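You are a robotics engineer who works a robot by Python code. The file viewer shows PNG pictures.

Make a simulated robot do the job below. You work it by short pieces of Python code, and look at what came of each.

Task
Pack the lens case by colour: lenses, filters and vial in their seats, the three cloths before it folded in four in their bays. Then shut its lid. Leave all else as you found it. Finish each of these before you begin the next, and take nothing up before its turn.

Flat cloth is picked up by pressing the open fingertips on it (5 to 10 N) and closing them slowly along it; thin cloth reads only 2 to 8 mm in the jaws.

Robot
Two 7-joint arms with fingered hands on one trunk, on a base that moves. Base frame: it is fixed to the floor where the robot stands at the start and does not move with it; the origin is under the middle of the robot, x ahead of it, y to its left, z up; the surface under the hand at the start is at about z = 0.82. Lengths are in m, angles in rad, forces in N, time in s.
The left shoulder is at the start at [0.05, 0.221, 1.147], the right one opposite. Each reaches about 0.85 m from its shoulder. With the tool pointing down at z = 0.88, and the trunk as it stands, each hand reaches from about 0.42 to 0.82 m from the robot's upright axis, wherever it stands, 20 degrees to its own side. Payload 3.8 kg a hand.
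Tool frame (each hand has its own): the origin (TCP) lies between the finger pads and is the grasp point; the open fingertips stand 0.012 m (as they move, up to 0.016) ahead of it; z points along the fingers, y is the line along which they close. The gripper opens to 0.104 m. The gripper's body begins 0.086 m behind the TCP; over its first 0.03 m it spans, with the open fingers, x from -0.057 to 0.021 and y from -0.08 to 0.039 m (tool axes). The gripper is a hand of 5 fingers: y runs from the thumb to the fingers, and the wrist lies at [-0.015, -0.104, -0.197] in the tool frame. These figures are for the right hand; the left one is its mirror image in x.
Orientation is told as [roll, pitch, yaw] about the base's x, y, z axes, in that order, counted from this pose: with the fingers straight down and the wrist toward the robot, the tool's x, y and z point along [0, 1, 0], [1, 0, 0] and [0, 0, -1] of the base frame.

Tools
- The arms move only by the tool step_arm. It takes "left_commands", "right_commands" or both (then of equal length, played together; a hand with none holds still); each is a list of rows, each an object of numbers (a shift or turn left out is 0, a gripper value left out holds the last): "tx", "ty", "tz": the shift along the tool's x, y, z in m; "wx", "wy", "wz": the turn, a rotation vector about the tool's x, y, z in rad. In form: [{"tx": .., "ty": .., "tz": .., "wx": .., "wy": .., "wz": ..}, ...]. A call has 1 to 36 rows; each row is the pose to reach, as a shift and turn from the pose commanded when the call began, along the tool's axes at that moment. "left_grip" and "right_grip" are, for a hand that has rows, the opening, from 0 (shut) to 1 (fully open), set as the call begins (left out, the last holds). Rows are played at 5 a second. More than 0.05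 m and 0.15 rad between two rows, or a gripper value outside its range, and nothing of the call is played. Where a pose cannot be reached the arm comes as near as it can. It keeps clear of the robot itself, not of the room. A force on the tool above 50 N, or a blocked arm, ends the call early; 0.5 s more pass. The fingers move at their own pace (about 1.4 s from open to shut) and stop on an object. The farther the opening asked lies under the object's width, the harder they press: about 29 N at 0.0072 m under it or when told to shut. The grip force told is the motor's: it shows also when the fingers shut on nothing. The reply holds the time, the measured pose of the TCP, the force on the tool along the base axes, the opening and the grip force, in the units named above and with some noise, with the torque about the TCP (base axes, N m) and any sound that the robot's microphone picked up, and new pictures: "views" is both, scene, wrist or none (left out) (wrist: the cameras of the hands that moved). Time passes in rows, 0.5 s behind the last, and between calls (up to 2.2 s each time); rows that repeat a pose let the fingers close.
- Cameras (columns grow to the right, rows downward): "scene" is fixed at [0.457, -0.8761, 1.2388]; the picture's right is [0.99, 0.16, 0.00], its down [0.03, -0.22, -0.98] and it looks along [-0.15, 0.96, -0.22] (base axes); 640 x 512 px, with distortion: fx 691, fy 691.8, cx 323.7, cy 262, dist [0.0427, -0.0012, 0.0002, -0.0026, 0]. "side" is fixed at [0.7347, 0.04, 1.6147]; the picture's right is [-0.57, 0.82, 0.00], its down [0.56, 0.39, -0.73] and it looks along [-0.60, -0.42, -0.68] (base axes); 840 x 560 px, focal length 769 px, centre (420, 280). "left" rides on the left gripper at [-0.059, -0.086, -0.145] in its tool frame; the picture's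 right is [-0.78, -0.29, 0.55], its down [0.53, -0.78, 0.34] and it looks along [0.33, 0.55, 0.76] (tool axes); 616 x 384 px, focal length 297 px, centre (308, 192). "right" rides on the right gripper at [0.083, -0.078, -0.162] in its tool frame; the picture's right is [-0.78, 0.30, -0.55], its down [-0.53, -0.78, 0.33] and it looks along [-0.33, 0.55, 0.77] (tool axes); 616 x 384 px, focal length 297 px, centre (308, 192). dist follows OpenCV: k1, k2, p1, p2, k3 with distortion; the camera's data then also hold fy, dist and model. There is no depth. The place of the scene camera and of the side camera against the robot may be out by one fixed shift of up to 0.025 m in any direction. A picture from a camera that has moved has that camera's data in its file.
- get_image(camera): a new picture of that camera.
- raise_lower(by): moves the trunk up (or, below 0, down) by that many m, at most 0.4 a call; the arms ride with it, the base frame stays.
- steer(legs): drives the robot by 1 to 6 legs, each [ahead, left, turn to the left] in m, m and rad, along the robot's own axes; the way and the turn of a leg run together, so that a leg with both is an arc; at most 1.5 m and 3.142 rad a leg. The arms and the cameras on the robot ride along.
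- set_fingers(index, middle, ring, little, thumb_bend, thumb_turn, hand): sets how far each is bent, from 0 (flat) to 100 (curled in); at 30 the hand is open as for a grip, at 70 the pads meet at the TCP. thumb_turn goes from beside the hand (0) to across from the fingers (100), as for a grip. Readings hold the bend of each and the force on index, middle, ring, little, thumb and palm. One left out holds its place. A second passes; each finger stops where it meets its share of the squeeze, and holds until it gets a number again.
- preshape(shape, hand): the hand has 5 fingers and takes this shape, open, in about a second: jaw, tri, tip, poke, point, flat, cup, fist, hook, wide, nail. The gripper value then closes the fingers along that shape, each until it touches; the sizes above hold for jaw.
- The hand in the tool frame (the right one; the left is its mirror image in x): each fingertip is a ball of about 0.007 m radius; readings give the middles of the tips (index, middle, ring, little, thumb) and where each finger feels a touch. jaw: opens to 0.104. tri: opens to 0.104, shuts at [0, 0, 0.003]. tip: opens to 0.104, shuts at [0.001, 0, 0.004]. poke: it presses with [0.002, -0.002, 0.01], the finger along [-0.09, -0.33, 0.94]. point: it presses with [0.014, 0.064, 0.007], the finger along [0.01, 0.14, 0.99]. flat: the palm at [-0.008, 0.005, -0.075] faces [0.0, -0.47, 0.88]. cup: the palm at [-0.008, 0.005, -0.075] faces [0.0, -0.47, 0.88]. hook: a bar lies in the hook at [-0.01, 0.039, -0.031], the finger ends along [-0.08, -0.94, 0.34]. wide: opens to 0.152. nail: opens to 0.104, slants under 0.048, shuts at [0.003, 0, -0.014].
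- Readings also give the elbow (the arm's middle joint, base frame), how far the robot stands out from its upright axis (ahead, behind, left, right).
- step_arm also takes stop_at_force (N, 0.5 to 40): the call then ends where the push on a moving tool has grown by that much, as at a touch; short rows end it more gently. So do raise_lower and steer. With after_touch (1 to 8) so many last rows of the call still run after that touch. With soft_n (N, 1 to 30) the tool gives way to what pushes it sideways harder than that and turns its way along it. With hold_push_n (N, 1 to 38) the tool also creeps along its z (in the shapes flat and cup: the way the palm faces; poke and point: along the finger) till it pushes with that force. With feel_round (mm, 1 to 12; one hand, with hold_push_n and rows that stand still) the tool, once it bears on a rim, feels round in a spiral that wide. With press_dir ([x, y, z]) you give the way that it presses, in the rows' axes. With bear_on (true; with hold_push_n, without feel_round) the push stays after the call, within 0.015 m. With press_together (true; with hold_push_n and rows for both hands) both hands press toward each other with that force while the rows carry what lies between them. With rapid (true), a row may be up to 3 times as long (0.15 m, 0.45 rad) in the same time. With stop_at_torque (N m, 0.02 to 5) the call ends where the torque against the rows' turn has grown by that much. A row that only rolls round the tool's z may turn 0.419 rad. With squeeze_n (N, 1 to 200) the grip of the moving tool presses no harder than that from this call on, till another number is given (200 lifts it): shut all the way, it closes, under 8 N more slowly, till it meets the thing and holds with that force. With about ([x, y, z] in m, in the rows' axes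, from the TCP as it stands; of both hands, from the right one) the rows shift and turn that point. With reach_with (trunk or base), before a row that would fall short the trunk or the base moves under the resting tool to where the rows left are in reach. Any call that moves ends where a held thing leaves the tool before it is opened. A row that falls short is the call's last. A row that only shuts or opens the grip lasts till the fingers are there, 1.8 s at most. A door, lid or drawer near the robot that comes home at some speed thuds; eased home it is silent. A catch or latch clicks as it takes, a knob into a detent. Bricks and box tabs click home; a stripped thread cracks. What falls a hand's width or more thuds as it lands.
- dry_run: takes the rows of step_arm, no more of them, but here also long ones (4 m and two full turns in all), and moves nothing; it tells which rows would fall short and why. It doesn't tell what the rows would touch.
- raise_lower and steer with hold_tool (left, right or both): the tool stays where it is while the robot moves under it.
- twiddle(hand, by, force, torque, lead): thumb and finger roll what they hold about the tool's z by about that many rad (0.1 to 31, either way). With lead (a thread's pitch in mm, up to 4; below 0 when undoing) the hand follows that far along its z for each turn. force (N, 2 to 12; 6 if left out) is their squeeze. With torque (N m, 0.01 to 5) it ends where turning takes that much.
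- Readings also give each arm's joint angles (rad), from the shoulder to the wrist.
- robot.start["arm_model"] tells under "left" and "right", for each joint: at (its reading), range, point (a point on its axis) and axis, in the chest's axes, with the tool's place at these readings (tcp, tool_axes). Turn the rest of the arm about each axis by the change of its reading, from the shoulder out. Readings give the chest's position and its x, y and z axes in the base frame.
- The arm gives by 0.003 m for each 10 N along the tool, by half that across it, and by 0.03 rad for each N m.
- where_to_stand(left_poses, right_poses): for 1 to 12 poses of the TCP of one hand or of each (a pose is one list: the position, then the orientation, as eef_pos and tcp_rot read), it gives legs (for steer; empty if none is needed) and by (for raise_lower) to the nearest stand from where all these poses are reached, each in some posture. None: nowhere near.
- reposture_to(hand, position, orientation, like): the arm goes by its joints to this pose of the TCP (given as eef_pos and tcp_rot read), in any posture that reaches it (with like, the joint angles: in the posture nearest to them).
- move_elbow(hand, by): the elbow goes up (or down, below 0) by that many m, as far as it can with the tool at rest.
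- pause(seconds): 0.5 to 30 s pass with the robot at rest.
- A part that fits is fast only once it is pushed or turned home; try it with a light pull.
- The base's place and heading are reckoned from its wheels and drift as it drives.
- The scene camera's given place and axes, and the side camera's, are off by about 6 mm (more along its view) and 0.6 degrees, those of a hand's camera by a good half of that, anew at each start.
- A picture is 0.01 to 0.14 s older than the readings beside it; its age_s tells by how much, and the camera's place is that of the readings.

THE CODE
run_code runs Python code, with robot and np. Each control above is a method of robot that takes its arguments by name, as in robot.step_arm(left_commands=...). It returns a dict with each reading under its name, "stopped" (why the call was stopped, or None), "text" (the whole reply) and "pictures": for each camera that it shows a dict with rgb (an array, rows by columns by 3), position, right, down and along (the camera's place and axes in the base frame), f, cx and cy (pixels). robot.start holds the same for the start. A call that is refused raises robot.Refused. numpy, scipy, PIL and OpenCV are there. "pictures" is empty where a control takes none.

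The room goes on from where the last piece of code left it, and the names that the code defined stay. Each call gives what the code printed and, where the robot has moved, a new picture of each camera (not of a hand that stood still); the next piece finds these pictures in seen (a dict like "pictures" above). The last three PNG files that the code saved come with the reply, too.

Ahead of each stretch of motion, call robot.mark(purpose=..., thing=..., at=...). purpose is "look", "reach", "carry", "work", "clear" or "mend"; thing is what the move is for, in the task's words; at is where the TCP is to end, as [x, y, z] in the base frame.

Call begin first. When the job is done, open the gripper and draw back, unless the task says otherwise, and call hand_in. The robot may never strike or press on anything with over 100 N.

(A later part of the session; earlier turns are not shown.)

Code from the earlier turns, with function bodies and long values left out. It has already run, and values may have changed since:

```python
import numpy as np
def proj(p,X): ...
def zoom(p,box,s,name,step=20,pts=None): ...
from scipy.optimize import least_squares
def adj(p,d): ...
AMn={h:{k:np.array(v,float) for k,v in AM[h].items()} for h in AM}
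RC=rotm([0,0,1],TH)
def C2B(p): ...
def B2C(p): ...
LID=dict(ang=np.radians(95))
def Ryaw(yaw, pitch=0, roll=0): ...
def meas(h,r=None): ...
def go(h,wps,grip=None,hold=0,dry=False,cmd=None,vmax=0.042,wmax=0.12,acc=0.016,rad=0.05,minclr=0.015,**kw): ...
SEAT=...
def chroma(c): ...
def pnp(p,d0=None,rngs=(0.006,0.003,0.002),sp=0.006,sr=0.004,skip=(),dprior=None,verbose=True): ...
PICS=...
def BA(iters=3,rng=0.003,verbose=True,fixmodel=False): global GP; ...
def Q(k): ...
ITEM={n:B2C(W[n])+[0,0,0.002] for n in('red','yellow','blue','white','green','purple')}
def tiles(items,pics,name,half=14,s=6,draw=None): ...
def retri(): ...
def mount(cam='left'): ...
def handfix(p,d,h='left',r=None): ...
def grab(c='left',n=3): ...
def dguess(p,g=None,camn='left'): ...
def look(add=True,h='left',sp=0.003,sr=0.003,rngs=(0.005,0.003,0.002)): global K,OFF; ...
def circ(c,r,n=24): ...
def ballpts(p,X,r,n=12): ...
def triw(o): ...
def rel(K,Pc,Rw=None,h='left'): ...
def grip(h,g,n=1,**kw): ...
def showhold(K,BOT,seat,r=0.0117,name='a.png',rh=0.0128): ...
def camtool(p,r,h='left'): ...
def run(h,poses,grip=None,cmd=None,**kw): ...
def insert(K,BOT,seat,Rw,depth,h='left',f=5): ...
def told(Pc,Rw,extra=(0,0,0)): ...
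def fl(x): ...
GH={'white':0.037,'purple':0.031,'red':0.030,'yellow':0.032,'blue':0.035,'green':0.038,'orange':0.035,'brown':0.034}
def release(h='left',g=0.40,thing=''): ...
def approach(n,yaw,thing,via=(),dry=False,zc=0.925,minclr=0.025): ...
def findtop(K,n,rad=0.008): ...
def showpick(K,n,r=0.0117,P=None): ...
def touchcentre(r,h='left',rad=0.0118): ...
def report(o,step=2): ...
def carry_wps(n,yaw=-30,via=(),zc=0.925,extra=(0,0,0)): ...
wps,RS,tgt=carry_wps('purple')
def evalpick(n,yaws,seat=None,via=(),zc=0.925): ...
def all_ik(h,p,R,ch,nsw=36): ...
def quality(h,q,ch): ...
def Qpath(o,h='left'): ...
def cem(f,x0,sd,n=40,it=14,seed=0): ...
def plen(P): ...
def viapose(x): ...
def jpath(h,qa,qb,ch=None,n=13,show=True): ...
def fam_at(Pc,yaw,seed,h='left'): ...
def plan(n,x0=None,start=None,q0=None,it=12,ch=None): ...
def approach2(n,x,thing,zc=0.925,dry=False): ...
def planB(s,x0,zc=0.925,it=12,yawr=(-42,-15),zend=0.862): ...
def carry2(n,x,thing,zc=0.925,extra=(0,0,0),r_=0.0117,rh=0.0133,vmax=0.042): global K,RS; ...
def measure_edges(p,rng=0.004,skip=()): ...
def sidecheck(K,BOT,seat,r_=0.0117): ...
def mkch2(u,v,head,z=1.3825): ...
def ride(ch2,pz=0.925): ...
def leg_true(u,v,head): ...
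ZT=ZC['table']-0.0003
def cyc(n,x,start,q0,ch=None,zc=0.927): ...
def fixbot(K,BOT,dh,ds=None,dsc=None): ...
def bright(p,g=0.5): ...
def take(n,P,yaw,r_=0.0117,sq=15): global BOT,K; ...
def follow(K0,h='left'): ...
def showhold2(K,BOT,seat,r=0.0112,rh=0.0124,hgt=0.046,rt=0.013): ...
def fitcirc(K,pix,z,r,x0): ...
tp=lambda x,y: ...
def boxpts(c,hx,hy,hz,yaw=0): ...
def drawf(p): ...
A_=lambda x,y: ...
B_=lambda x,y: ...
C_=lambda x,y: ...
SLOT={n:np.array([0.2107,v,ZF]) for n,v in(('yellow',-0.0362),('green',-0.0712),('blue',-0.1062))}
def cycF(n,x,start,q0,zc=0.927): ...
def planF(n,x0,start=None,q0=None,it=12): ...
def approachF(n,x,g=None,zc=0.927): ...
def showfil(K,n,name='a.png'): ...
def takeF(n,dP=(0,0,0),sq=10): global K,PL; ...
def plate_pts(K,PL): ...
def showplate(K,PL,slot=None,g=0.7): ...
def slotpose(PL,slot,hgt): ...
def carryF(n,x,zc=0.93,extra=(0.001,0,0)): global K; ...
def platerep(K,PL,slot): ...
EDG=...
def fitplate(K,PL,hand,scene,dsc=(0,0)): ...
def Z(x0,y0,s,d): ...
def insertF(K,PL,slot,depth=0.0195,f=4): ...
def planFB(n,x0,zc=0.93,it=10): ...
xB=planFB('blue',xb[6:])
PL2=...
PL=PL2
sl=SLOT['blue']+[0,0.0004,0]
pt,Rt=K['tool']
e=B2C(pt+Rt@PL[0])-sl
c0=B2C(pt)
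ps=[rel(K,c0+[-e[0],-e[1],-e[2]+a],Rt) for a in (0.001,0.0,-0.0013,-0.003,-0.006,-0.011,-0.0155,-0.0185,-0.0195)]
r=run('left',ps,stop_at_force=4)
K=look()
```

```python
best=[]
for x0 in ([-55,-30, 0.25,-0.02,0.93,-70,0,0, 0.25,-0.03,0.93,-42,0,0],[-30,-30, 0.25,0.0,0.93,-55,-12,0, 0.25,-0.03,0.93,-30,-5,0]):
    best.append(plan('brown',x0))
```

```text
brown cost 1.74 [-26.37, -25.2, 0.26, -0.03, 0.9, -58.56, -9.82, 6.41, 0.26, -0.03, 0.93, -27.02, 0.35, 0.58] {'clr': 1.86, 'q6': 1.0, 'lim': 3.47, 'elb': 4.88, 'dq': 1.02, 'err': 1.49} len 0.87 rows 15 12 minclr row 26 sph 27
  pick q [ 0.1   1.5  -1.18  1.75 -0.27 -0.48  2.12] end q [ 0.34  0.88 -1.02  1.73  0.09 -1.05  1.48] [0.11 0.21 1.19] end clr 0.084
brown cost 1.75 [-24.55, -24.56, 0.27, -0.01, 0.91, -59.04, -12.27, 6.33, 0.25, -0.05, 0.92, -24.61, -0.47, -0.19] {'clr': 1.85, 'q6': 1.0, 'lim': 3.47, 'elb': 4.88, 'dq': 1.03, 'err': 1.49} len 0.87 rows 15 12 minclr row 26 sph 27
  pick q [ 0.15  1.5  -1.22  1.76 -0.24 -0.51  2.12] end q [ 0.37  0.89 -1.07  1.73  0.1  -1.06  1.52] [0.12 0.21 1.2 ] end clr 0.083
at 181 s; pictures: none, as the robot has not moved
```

```python
xv=best[0][0]; n='brown'
release(g=0.2,thing='blue filter')
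it=ITEM[n]; Rw=Ryaw(np.radians(xv[0])); p0,R_0=meas('left'); up=p0.copy(); up[2]=0.927; ex=(0.002,-0.001,-0.001)
robot.mark(purpose='reach',thing='vial',at=fl(told([it[0],it[1],ZT+GH[n]],Rw)[0]))
r=go('left',[(up,R_0),viapose(xv[2:8]),told([it[0],it[1],0.93],Rw,ex),told([it[0],it[1],0.908],Rw,ex)],rad=0.06,minclr=0.03)
K=look(); q=Q(K); c=proj(q,C2B(it)[None])[0].astype(int)
X=np.vstack([circ([it[0],it[1],ZT],0.013),circ([it[0],it[1],ZT+0.043],0.013),circ(it,0.009)])
zoom(bright(q,0.8),(c[0]-50,c[1]-40,c[0]+70,c[1]+70),9,'a.png',10,proj(q,C2B(X)))
sc=adj(grab('scene',5),PICS[5]['d']); zoom(sc,(550,380,640,512),7,'b.png',10,proj(sc,C2B(X)))
```

```text
t 182.2 stop None | uvz [ 0.2129 -0.0999  0.8644] rot [-0.051, -0.01, -1.688] F [0.2, -0.1, 0.0] w 0.0206 g 0.1
   q [0.293, 1.127, -0.949, 1.578, 1.6, -0.442, -0.71] elbow [0.128 0.255 1.246] lid clr 0.122(47) chest [0.1219, -0.0195, 1.3818]
   tips [[-0.0073, 0.0164, 0.0036], [0.0094, 0.0175, 0.004], [0.0249, -0.0063, -0.0574], [0.0373, -0.008, -0.0643], [-0.0003, -0.0181, 0.0031]] ff [0.0, 0.1, 0.0, 0.0, 0.0, 0.0]
t 185.5 stop None | uvz [0.2801 0.1064 0.909 ] rot [0.0, 0.004, -0.575] F [0.4, -0.1, 0.3] w 0.0206 g 0.1
   q [0.113, 1.688, -1.164, 1.934, -0.166, -0.489, 2.091] elbow [0.125 0.317 1.39 ] lid clr 0.168(47) chest [0.1222, -0.0196, 1.3817]
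   sim q [ 0.139  1.685 -1.191  1.936 -0.172 -0.495  2.095] rows 14
pnp n 57 med res 0.07 px d [ 0.7 -7.5  1.6 -9.9 -2.8 -0.2] sd [0.3 0.6 0.3 1.5 1.2 1.1]
true tcp [0.2856 0.098  0.9064] true-told [ 5.4 -8.3 -2.6] tool z in case [-0.0037 -0.0033 -1.    ]
at 186 s; pictures: scene, left, side, a.png, b.png
```

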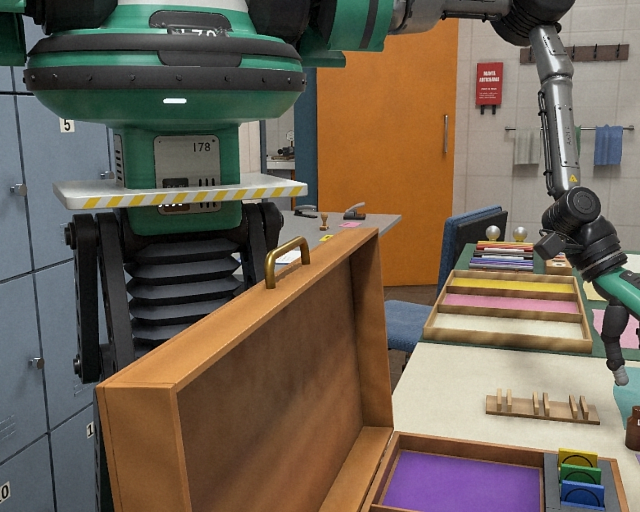

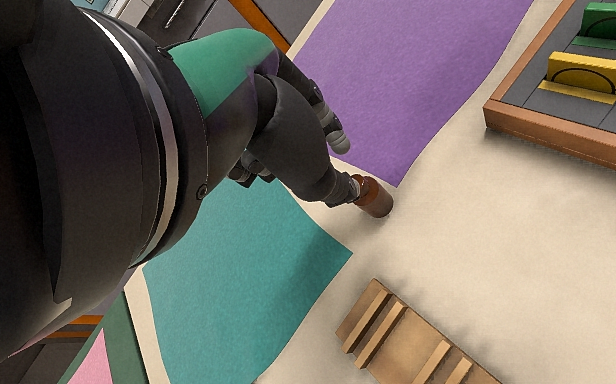

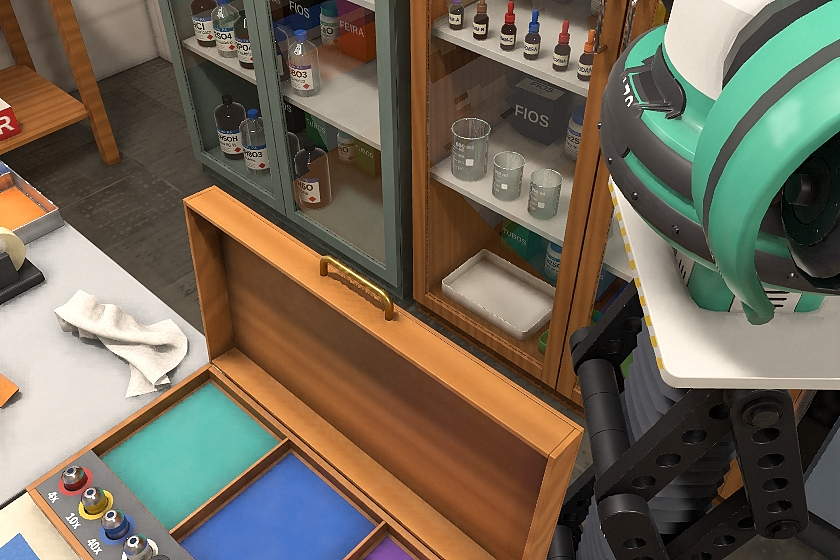

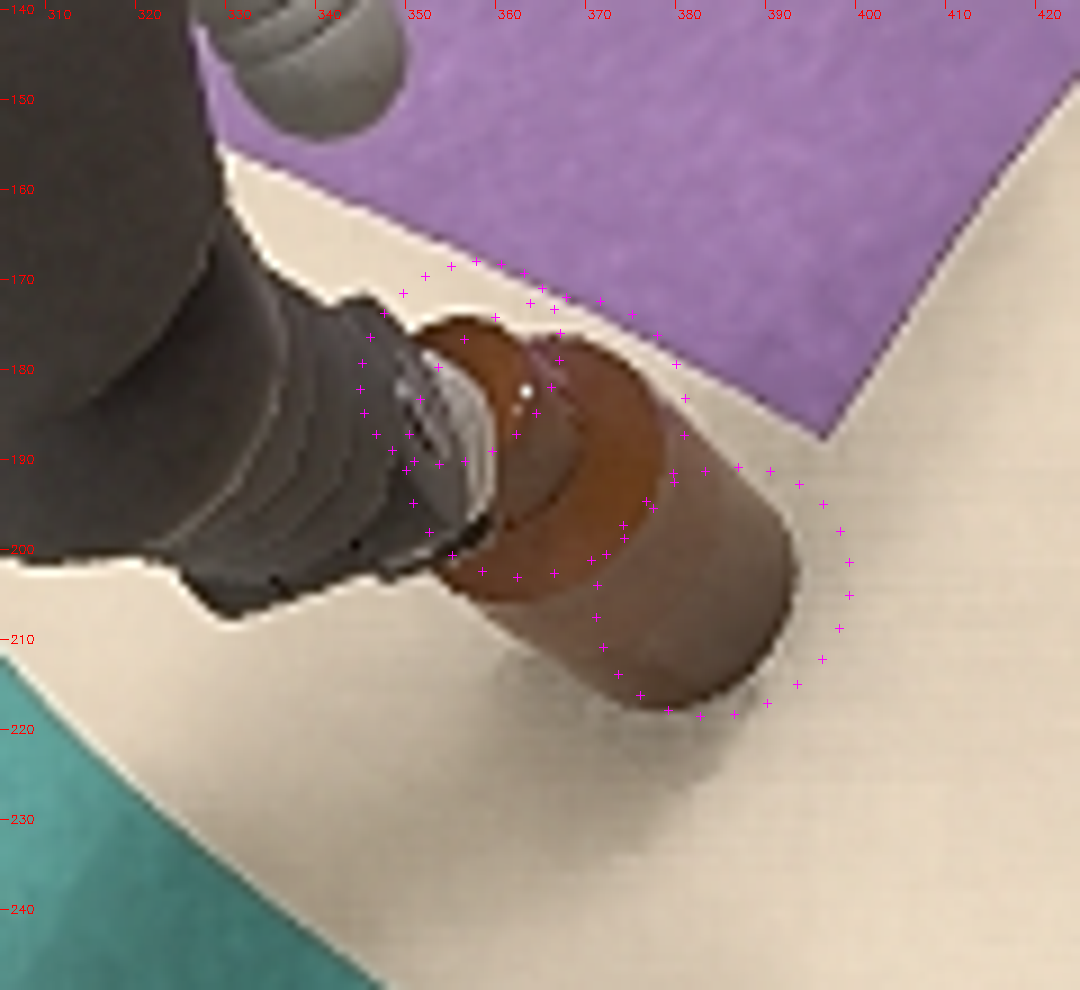

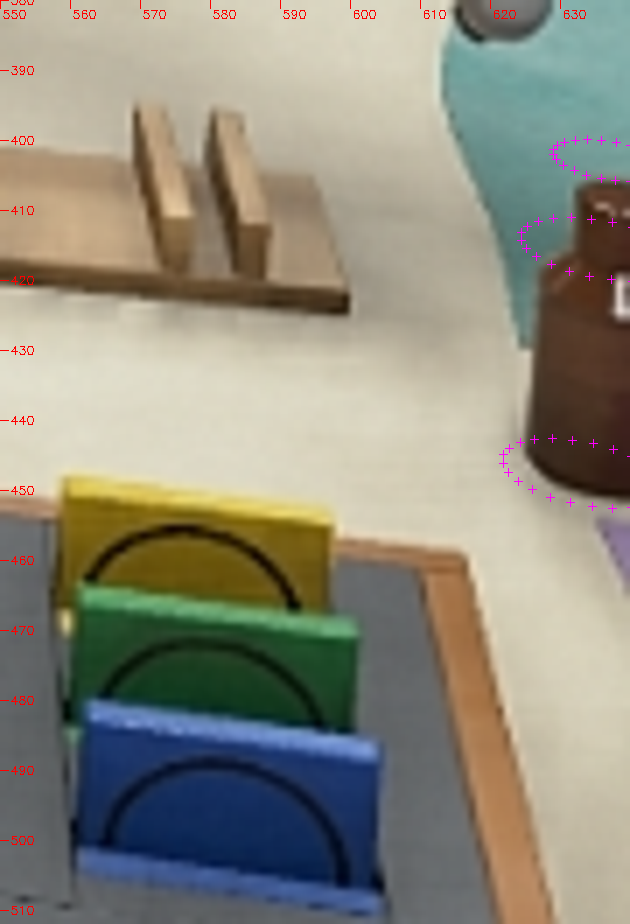

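```python
x0_,y0_=c[0]-50,c[1]-40
hb=Z(x0_,y0_,9,{'bot':[(795,570),(780,635),(740,685),(670,712),(625,698)],'sh':[(570,336),(630,360),(667,440),(650,510),(600,570),(520,602),(460,585)],'cap':[(465,316),(420,330),(515,335)]})
sb=Z(550,380,7,{'bot':[(527,452),(560,480),(620,497)],'sh':[(540,272)],'cap':[(578,192),(620,181)]})
def cd(p,cen,r,pts):
    a=np.linspace(0,2*np.pi,721); U=proj(p,C2B(np.c_[cen[0]+r*np.cos(a),cen[1]+r*np.sin(a),np.full(721,cen[2])])); m=U.mean(0); out=[]
    for u in pts:
        i=np.argmin(np.linalg.norm(U-u,axis=1)); t=U[(i+1)%720]-U[i-1]; nn=np.array([-t[1],t[0]]); nn/=np.linalg.norm(nn); nn*=np.sign(nn@(U[i]-m)); out.append((np.array(u)-U[i])@nn)
    return out
def rs(x):
    r=[]
    for p,ob in((q,hb),(sc,sb)):
        r+=cd(p,[x[0],x[1],ZT+x[6]],x[2],ob['bot'])+cd(p,[x[0],x[1],ZT+x[3]],x[2],ob['sh'])+cd(p,[x[0],x[1],ZT+x[4]],x[5],ob['cap'])
    return np.r_[r,x[6]/0.001]
s=least_squares(rs,[0.287,0.098,0.013,0.04,0.055,0.008,0],x_scale=0.001,diff_step=1e-3); print(np.round(s.x*1e3,1),np.round(s.fun,1))
PV=np.array([s.x[0],s.x[1],ZT+s.x[4]]); RV=s.x[2]
# seat size
```

```text
[288.5  97.1  12.6  35.2  52.    7.6   0.7] [-0.4 -0.3  0.2  0.4 -0.5  0.2  0.3  0.2 -0.1 -0.   0.3 -0.2 -0.  -0.
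 -0.1 -0.1 -0.5 -0.3  0.2  0.1  0.1  0.7]
at 186 s; pictures: none, as the robot has not moved
```

```python
GH['brown']=0.0325; ITEM['brown']=PV
Rw=Ryaw(np.radians(xv[0])); pg=np.array([PV[0],PV[1],ZT+GH[n]]); K0=K
go('left',[rel(K,pg+[0,0,0.04],Rw),rel(K,pg,Rw)],rad=0.01,acc=0.009,minclr=0.015,grip=0.42)
r=grip('left',0,squeeze_n=15); K=follow(K0); pt,Rt=K['tool']
BOT=(C2B([PV[0],PV[1],ZT])-pt)@Rt; tc=touchcentre(r,rad=RV); print('bottom in tool (if unmoved)',np.round(BOT*1e3,1),'touch centre',tc,r['left_touch'],r['left_width'])
showpick(K,n,RV,PV)
xB=planB(SEAT[n],[xv[1]]+list(xv[8:14]),yawr=(-36,-15),it=8)
```

```text
t 187.0 stop None | uvz [0.283  0.1057 0.8537] rot [0.0, 0.004, -0.575] F [0.2, -0.2, 0.7] w 0.043 g 0.0
   q [0.098, 1.506, -1.171, 1.751, -0.255, -0.475, 2.108] elbow [0.126 0.311 1.337] lid clr 0.166(47) chest [0.1219, -0.0195, 1.3818]
   sim q [ 0.1    1.504 -1.175  1.75  -0.256 -0.478  2.102] rows 5
t 188.5 stop None | uvz [0.2831 0.1059 0.853 ] rot [0.0, 0.004, -0.574] F [0.0, 0.3, 0.3] w 0.0182 g 14.5
   q [0.096, 1.504, -1.171, 1.749, -0.255, -0.475, 2.108] elbow [0.126 0.311 1.337] lid clr 0.165(47) chest [0.122, -0.0195, 1.3817]
   tips [[-0.0089, 0.0147, 0.0042], [0.0089, 0.0152, 0.004], [0.0249, -0.0066, -0.058], [0.0362, -0.0079, -0.0635], [-0.001, -0.0179, 0.0026]] ff [4.7, 5.4, 0.0, 0.0, 10.5, 0.1]
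bottom in tool (if unmoved) [-0.1 -0.3 32.5] touch centre [ 0.00104031 -0.00022726  0.00346667] [[-0.0058, 0.0103, 0.0042], [0.0068, 0.0109, 0.0037], None, None, [0.0004, -0.0127, 0.0025]] 0.0182
cost 0.72 [-26.33, 0.24, -0.04, 0.92, -26.23, -0.25, -0.13] {'clr': 1.87, 'q6': 1.06, 'lim': 3.48, 'elb': 5.27, 'dq': 2.12, 'err': 1.49} len 0.36 rows 12 minclr row 11 sph 47 end q [ 0.33  0.89 -1.02  1.73  0.09 -1.04  1.47] [0.11 0.21 1.19] end clr 0.084
at 188 s; pictures: scene, left, side, a.png
```

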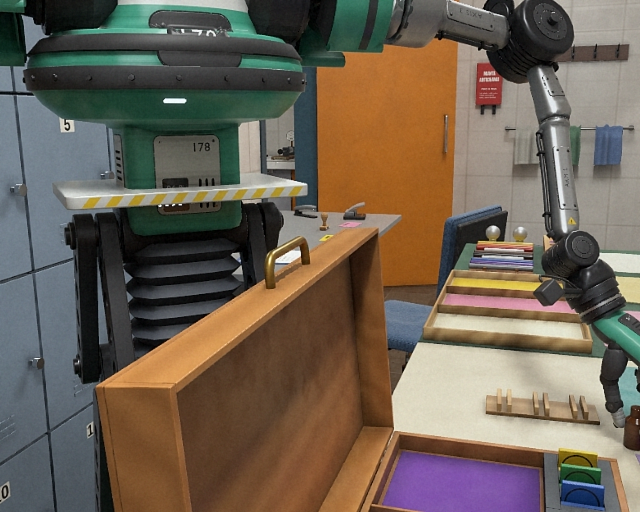

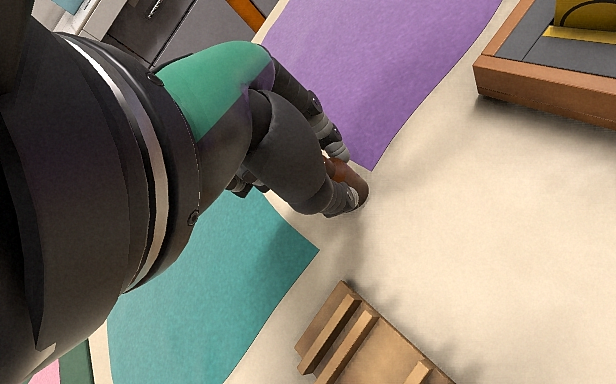

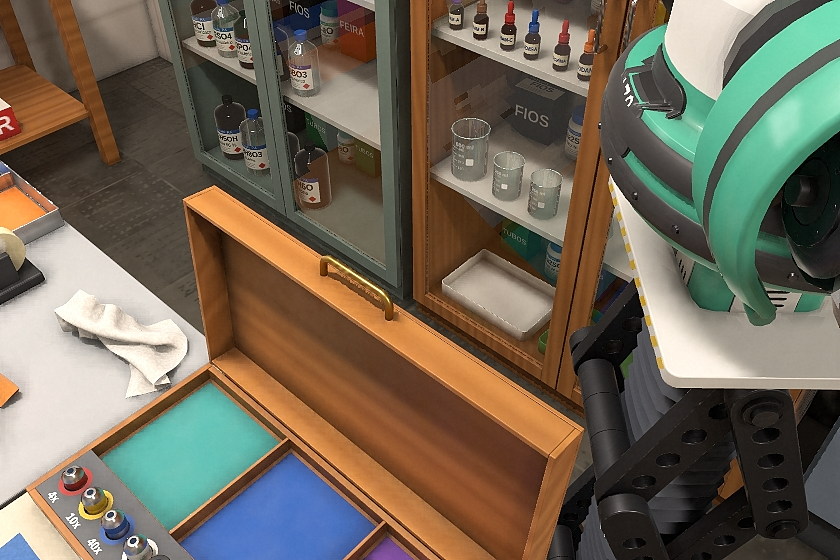

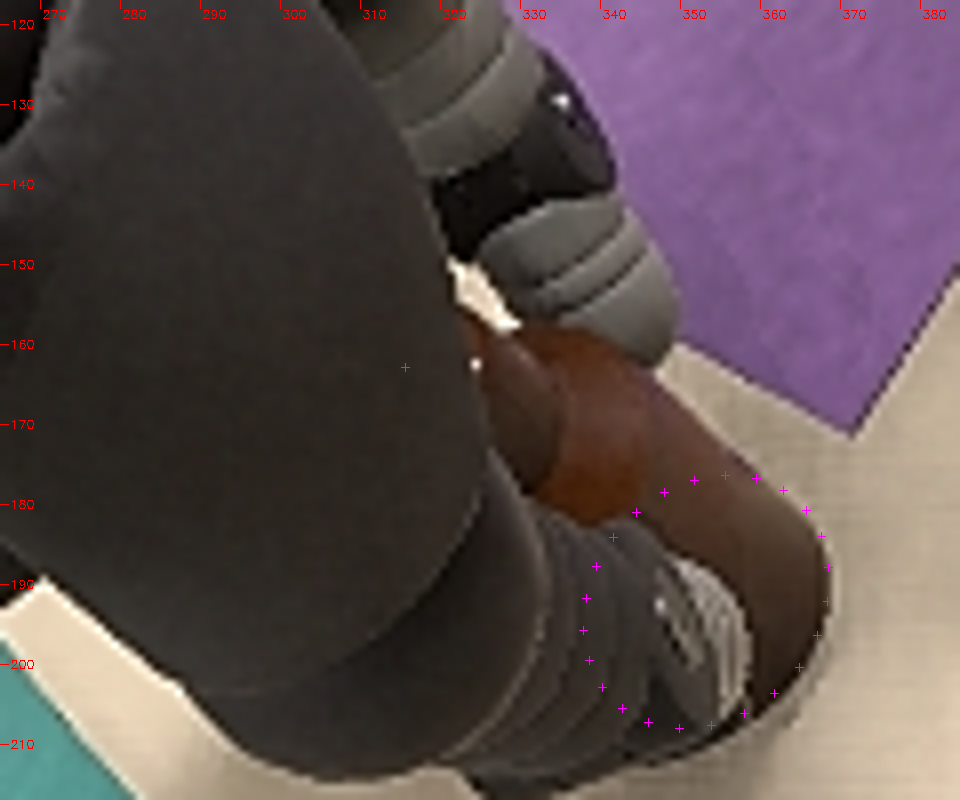

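```python
BOT=BOT+np.array([0.0003,-0.0002,0])
r=carry2('brown',xB,'vial',extra=(0,-0.0015,-0.0005),r_=RV,rh=0.0142)
showhold2(K,BOT,SEAT[n],RV,0.0142,0.035,RV); print(touchcentre(r,rad=RV))
```

```text
t 191.1 stop None | uvz [ 0.2129 -0.1474  0.8918] rot [0.002, 0.002, -0.569] F [0.1, 0.2, 0.2] w 0.0168 g 14.7
   q [0.379, 0.951, -1.037, 1.827, 0.152, -1.1, 1.468] elbow [0.123 0.217 1.21 ] lid clr 0.088(27) chest [0.1221, -0.0192, 1.3813]
   sim q [ 0.347  0.942 -1.     1.828  0.143 -1.096  1.449] rows 11
pnp n 131 med res 0.07 px d [-5.8 -7.3  3.1 -6.4 -2.2 -5.5] sd [0.3 0.3 0.3 1.  1.6 0.6]
true tcp [ 0.2121 -0.1565  0.8905] true-told [-0.8 -9.  -1.3] tool z in case [-0.0021  0.001  -1.    ]
bottom-seat mm [ 0.4  2.1 10. ]
[[-0.0056, 0.0087, 0.0039], [0.0077, 0.0111, 0.0044], None, None, [-0.0006, -0.0133, 0.0033]]
bottom-seat [ 0.4  2.1 10. ]
[ 0.00274936 -0.00081555  0.00386667]
at 191 s; pictures: scene, left, side, a.png
```

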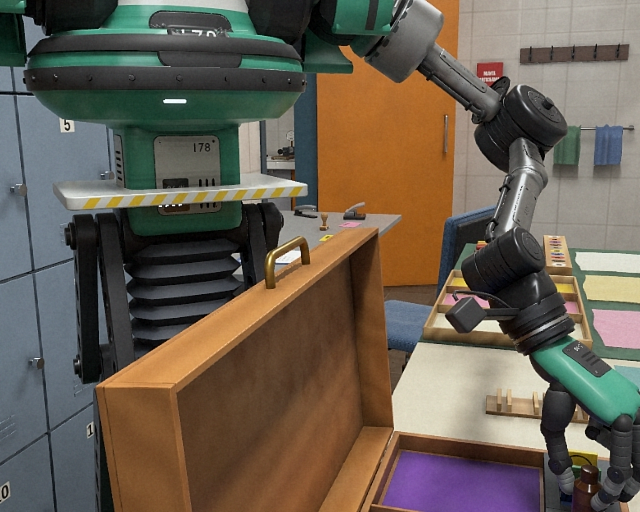

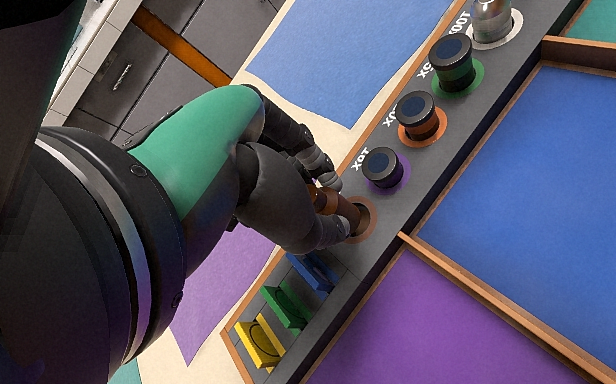

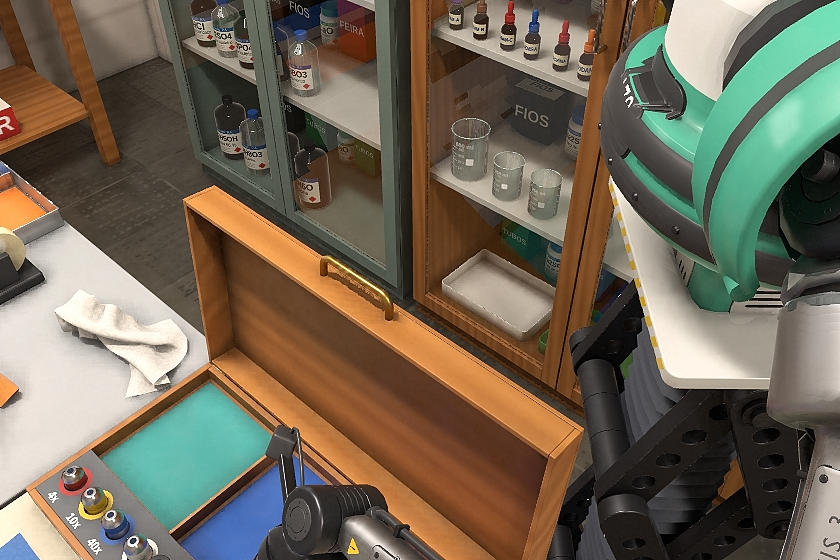

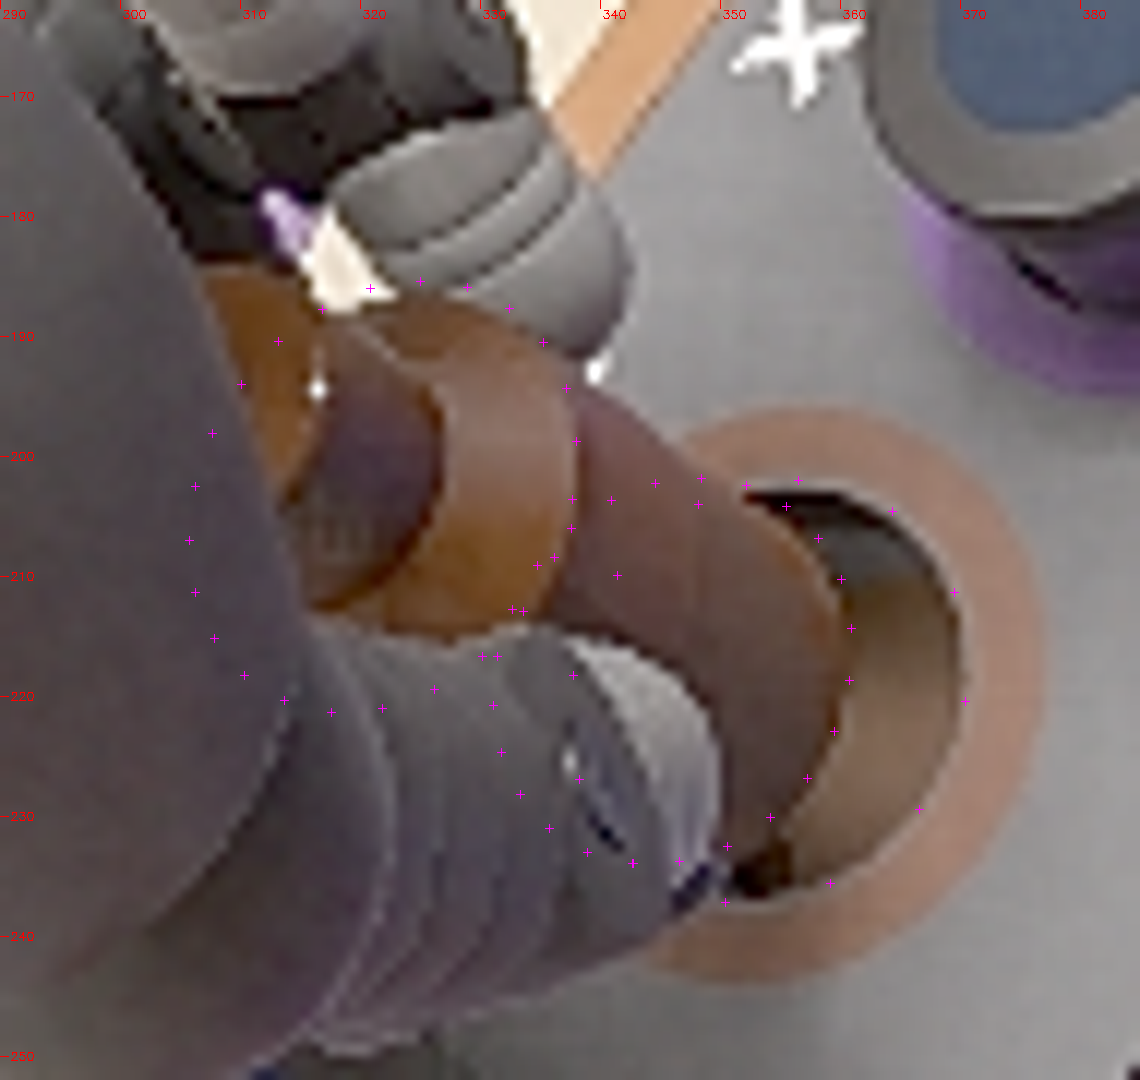

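```python
BOT=fixbot(K,BOT,(-0.6,0.7)); seat=SEAT[n]
run('left',[rel(K,seat+[0,0,a]-RC.T@RS@BOT,RS) for a in (0.007,0.0035,0.002)])
K=look(); pt,Rt=K['tool']; e=B2C(pt+Rt@BOT)-seat; print(np.round(e*1e3,1)); c0=B2C(pt)
ps=[rel(K,c0+[-e[0],-e[1],-e[2]+a],Rt) for a in (0.001,-0.0005,-0.003,-0.007,-0.012,-0.0155,-0.0185,-0.0198)]
r=run('left',ps,stop_at_force=5); print(r['stopped'],r['left_contact_force'],r['left_touch'],r['left_finger forces'])
K=look(); showhold2(K,BOT,SEAT[n],RV,0.0138,0.035,RV)
```

```text
shift (case) mm [0.  0.7 0. ] BOT [ 0.9 -0.7 32.5]
t 191.9 stop None | uvz [ 0.2124 -0.1507  0.8841] rot [0.002, 0.0, -0.57] F [0.3, 0.2, 0.0] w 0.0168 g 15.3
   q [0.377, 0.93, -1.042, 1.799, 0.138, -1.087, 1.471] elbow [0.121 0.212 1.206] lid clr 0.087(27) chest [0.122, -0.0197, 1.3813]
pnp n 116 med res 0.07 px d [-5.7 -7.3  3.3 -6.7 -1.9 -5.6] sd [0.3 0.3 0.3 1.  1.7 0.7]
true tcp [ 0.2116 -0.1598  0.883 ] true-told [-0.8 -9.1 -1.1] tool z in case [-5.e-04 -2.e-04 -1.e+00]
[ 0.1 -0.6  2.5]
t 193.8 stop None | uvz [ 0.2128 -0.1505  0.8624] rot [0.001, 0.002, -0.569] F [-0.1, 0.0, -0.1] w 0.0168 g 15.7
   q [0.382, 0.895, -1.079, 1.726, 0.105, -1.042, 1.497] elbow [0.118 0.205 1.2  ] lid clr 0.084(47) chest [0.1217, -0.0195, 1.3823]
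None [-0.1, 0.0, -0.1] [[-0.0057, 0.0106, 0.0043], [0.0084, 0.0104, 0.0036], None, None, [0.0002, -0.0124, 0.0018]] [6.9, 8.3, 0.0, 0.0, 14.3, 0.0]
pnp n 95 med res 0.09 px d [-6.1 -7.5  3.6 -6.8 -3.  -5.7] sd [0.3 0.4 0.3 1.2 1.7 0.9]
true tcp [ 0.2119 -0.1598  0.8617] true-told [-0.9 -9.3 -0.7] tool z in case [-1.7e-03 -2.0e-04 -1.0e+00]
bottom-seat [  0.3  -0.6 -18.8]
at 194 s; pictures: scene, left, side, a.png
```

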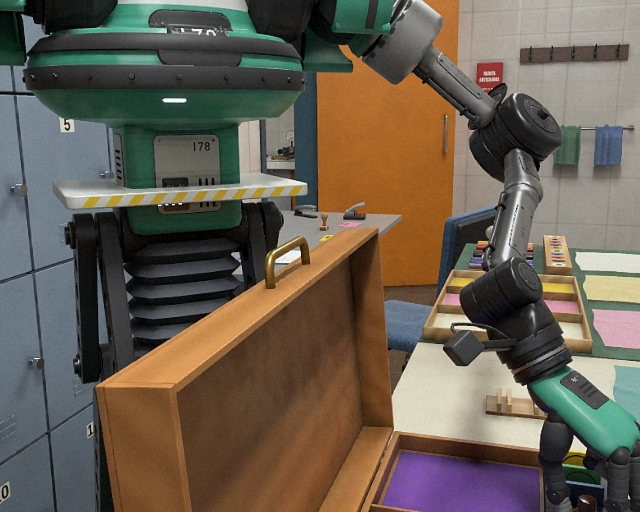

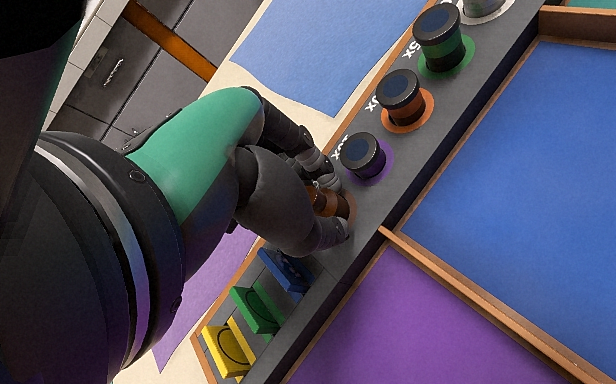

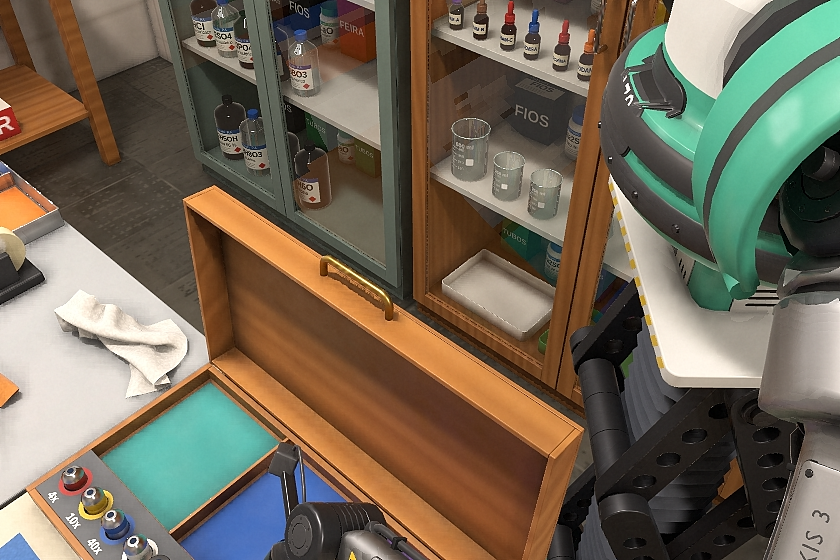

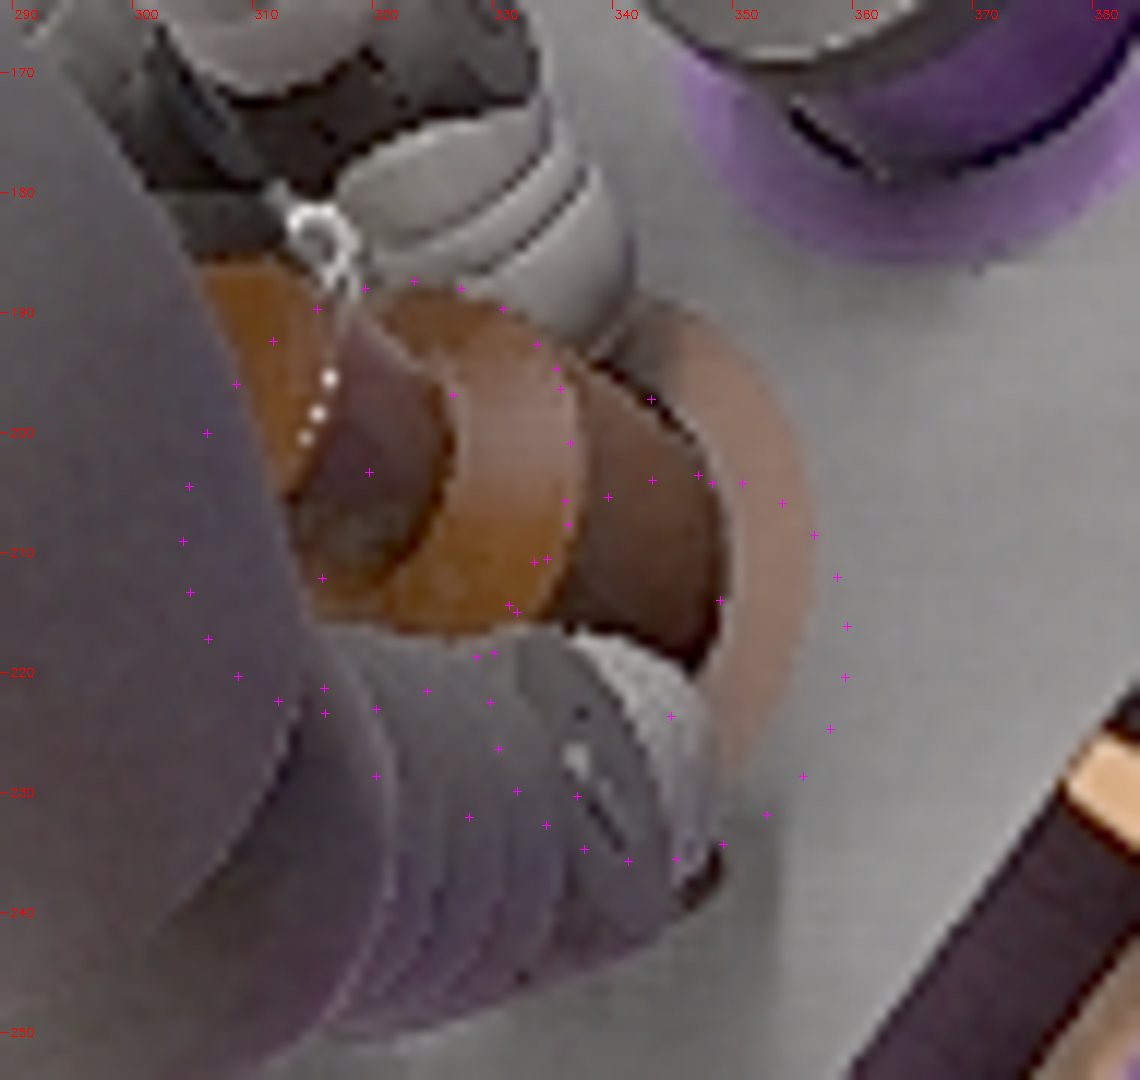

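```python
release(g=0.36,thing='vial')
K=look(False); showhold2(K,BOT,SEAT[n],RV,0.0138,0.035,RV)
print(AMn['left']['range'],AMn['right']['range'],LID)
```

```text
t 195.3 stop None | uvz [ 0.2128 -0.1506  0.8621] rot [0.001, 0.002, -0.569] F [-0.3, -0.3, 0.2] w 0.0367 g 0.1
   q [0.382, 0.895, -1.077, 1.724, 0.105, -1.04, 1.497] elbow [0.118 0.205 1.199] lid clr 0.085(47) chest [0.1217, -0.0195, 1.3823]
   tips [[-0.0084, 0.0257, 0.0044], [0.0085, 0.0267, 0.0041], [0.0251, -0.0067, -0.0555], [0.0366, -0.0075, -0.0623], [-0.0001, -0.0272, 0.0032]] ff [0.0, 0.0, 0.1, 0.0, 0.0, 0.0]
pnp n 97 med res 0.08 px d [-6.  -7.5  3.4 -6.6 -2.9 -5.5] sd [0.3 0.4 0.3 1.2 1.7 0.8]
true tcp [ 0.2119 -0.1598  0.8613] true-told [-0.9 -9.2 -0.8] tool z in case [-1.8e-03  1.0e-04 -1.0e+00]
bottom-seat [  0.3  -0.6 -19.2]
[[-1.15192  2.96706]
 [-0.40143  2.56563]
 [-2.56563  2.56563]
 [ 0.03491  2.51327]
 [-2.86234  2.86234]
 [-2.00713  2.00713]
 [-3.00197  3.00197]] [[-1.15192  2.96706]
 [-0.40143  2.56563]
 [-2.56563  2.56563]
 [ 0.03491  2.51327]
 [-2.86234  2.86234]
 [-2.00713  2.00713]
 [-3.00197  3.00197]] {'ang': np.float64(1.6580627893946132)}
at 195 s; pictures: scene, left, side, a.png
```

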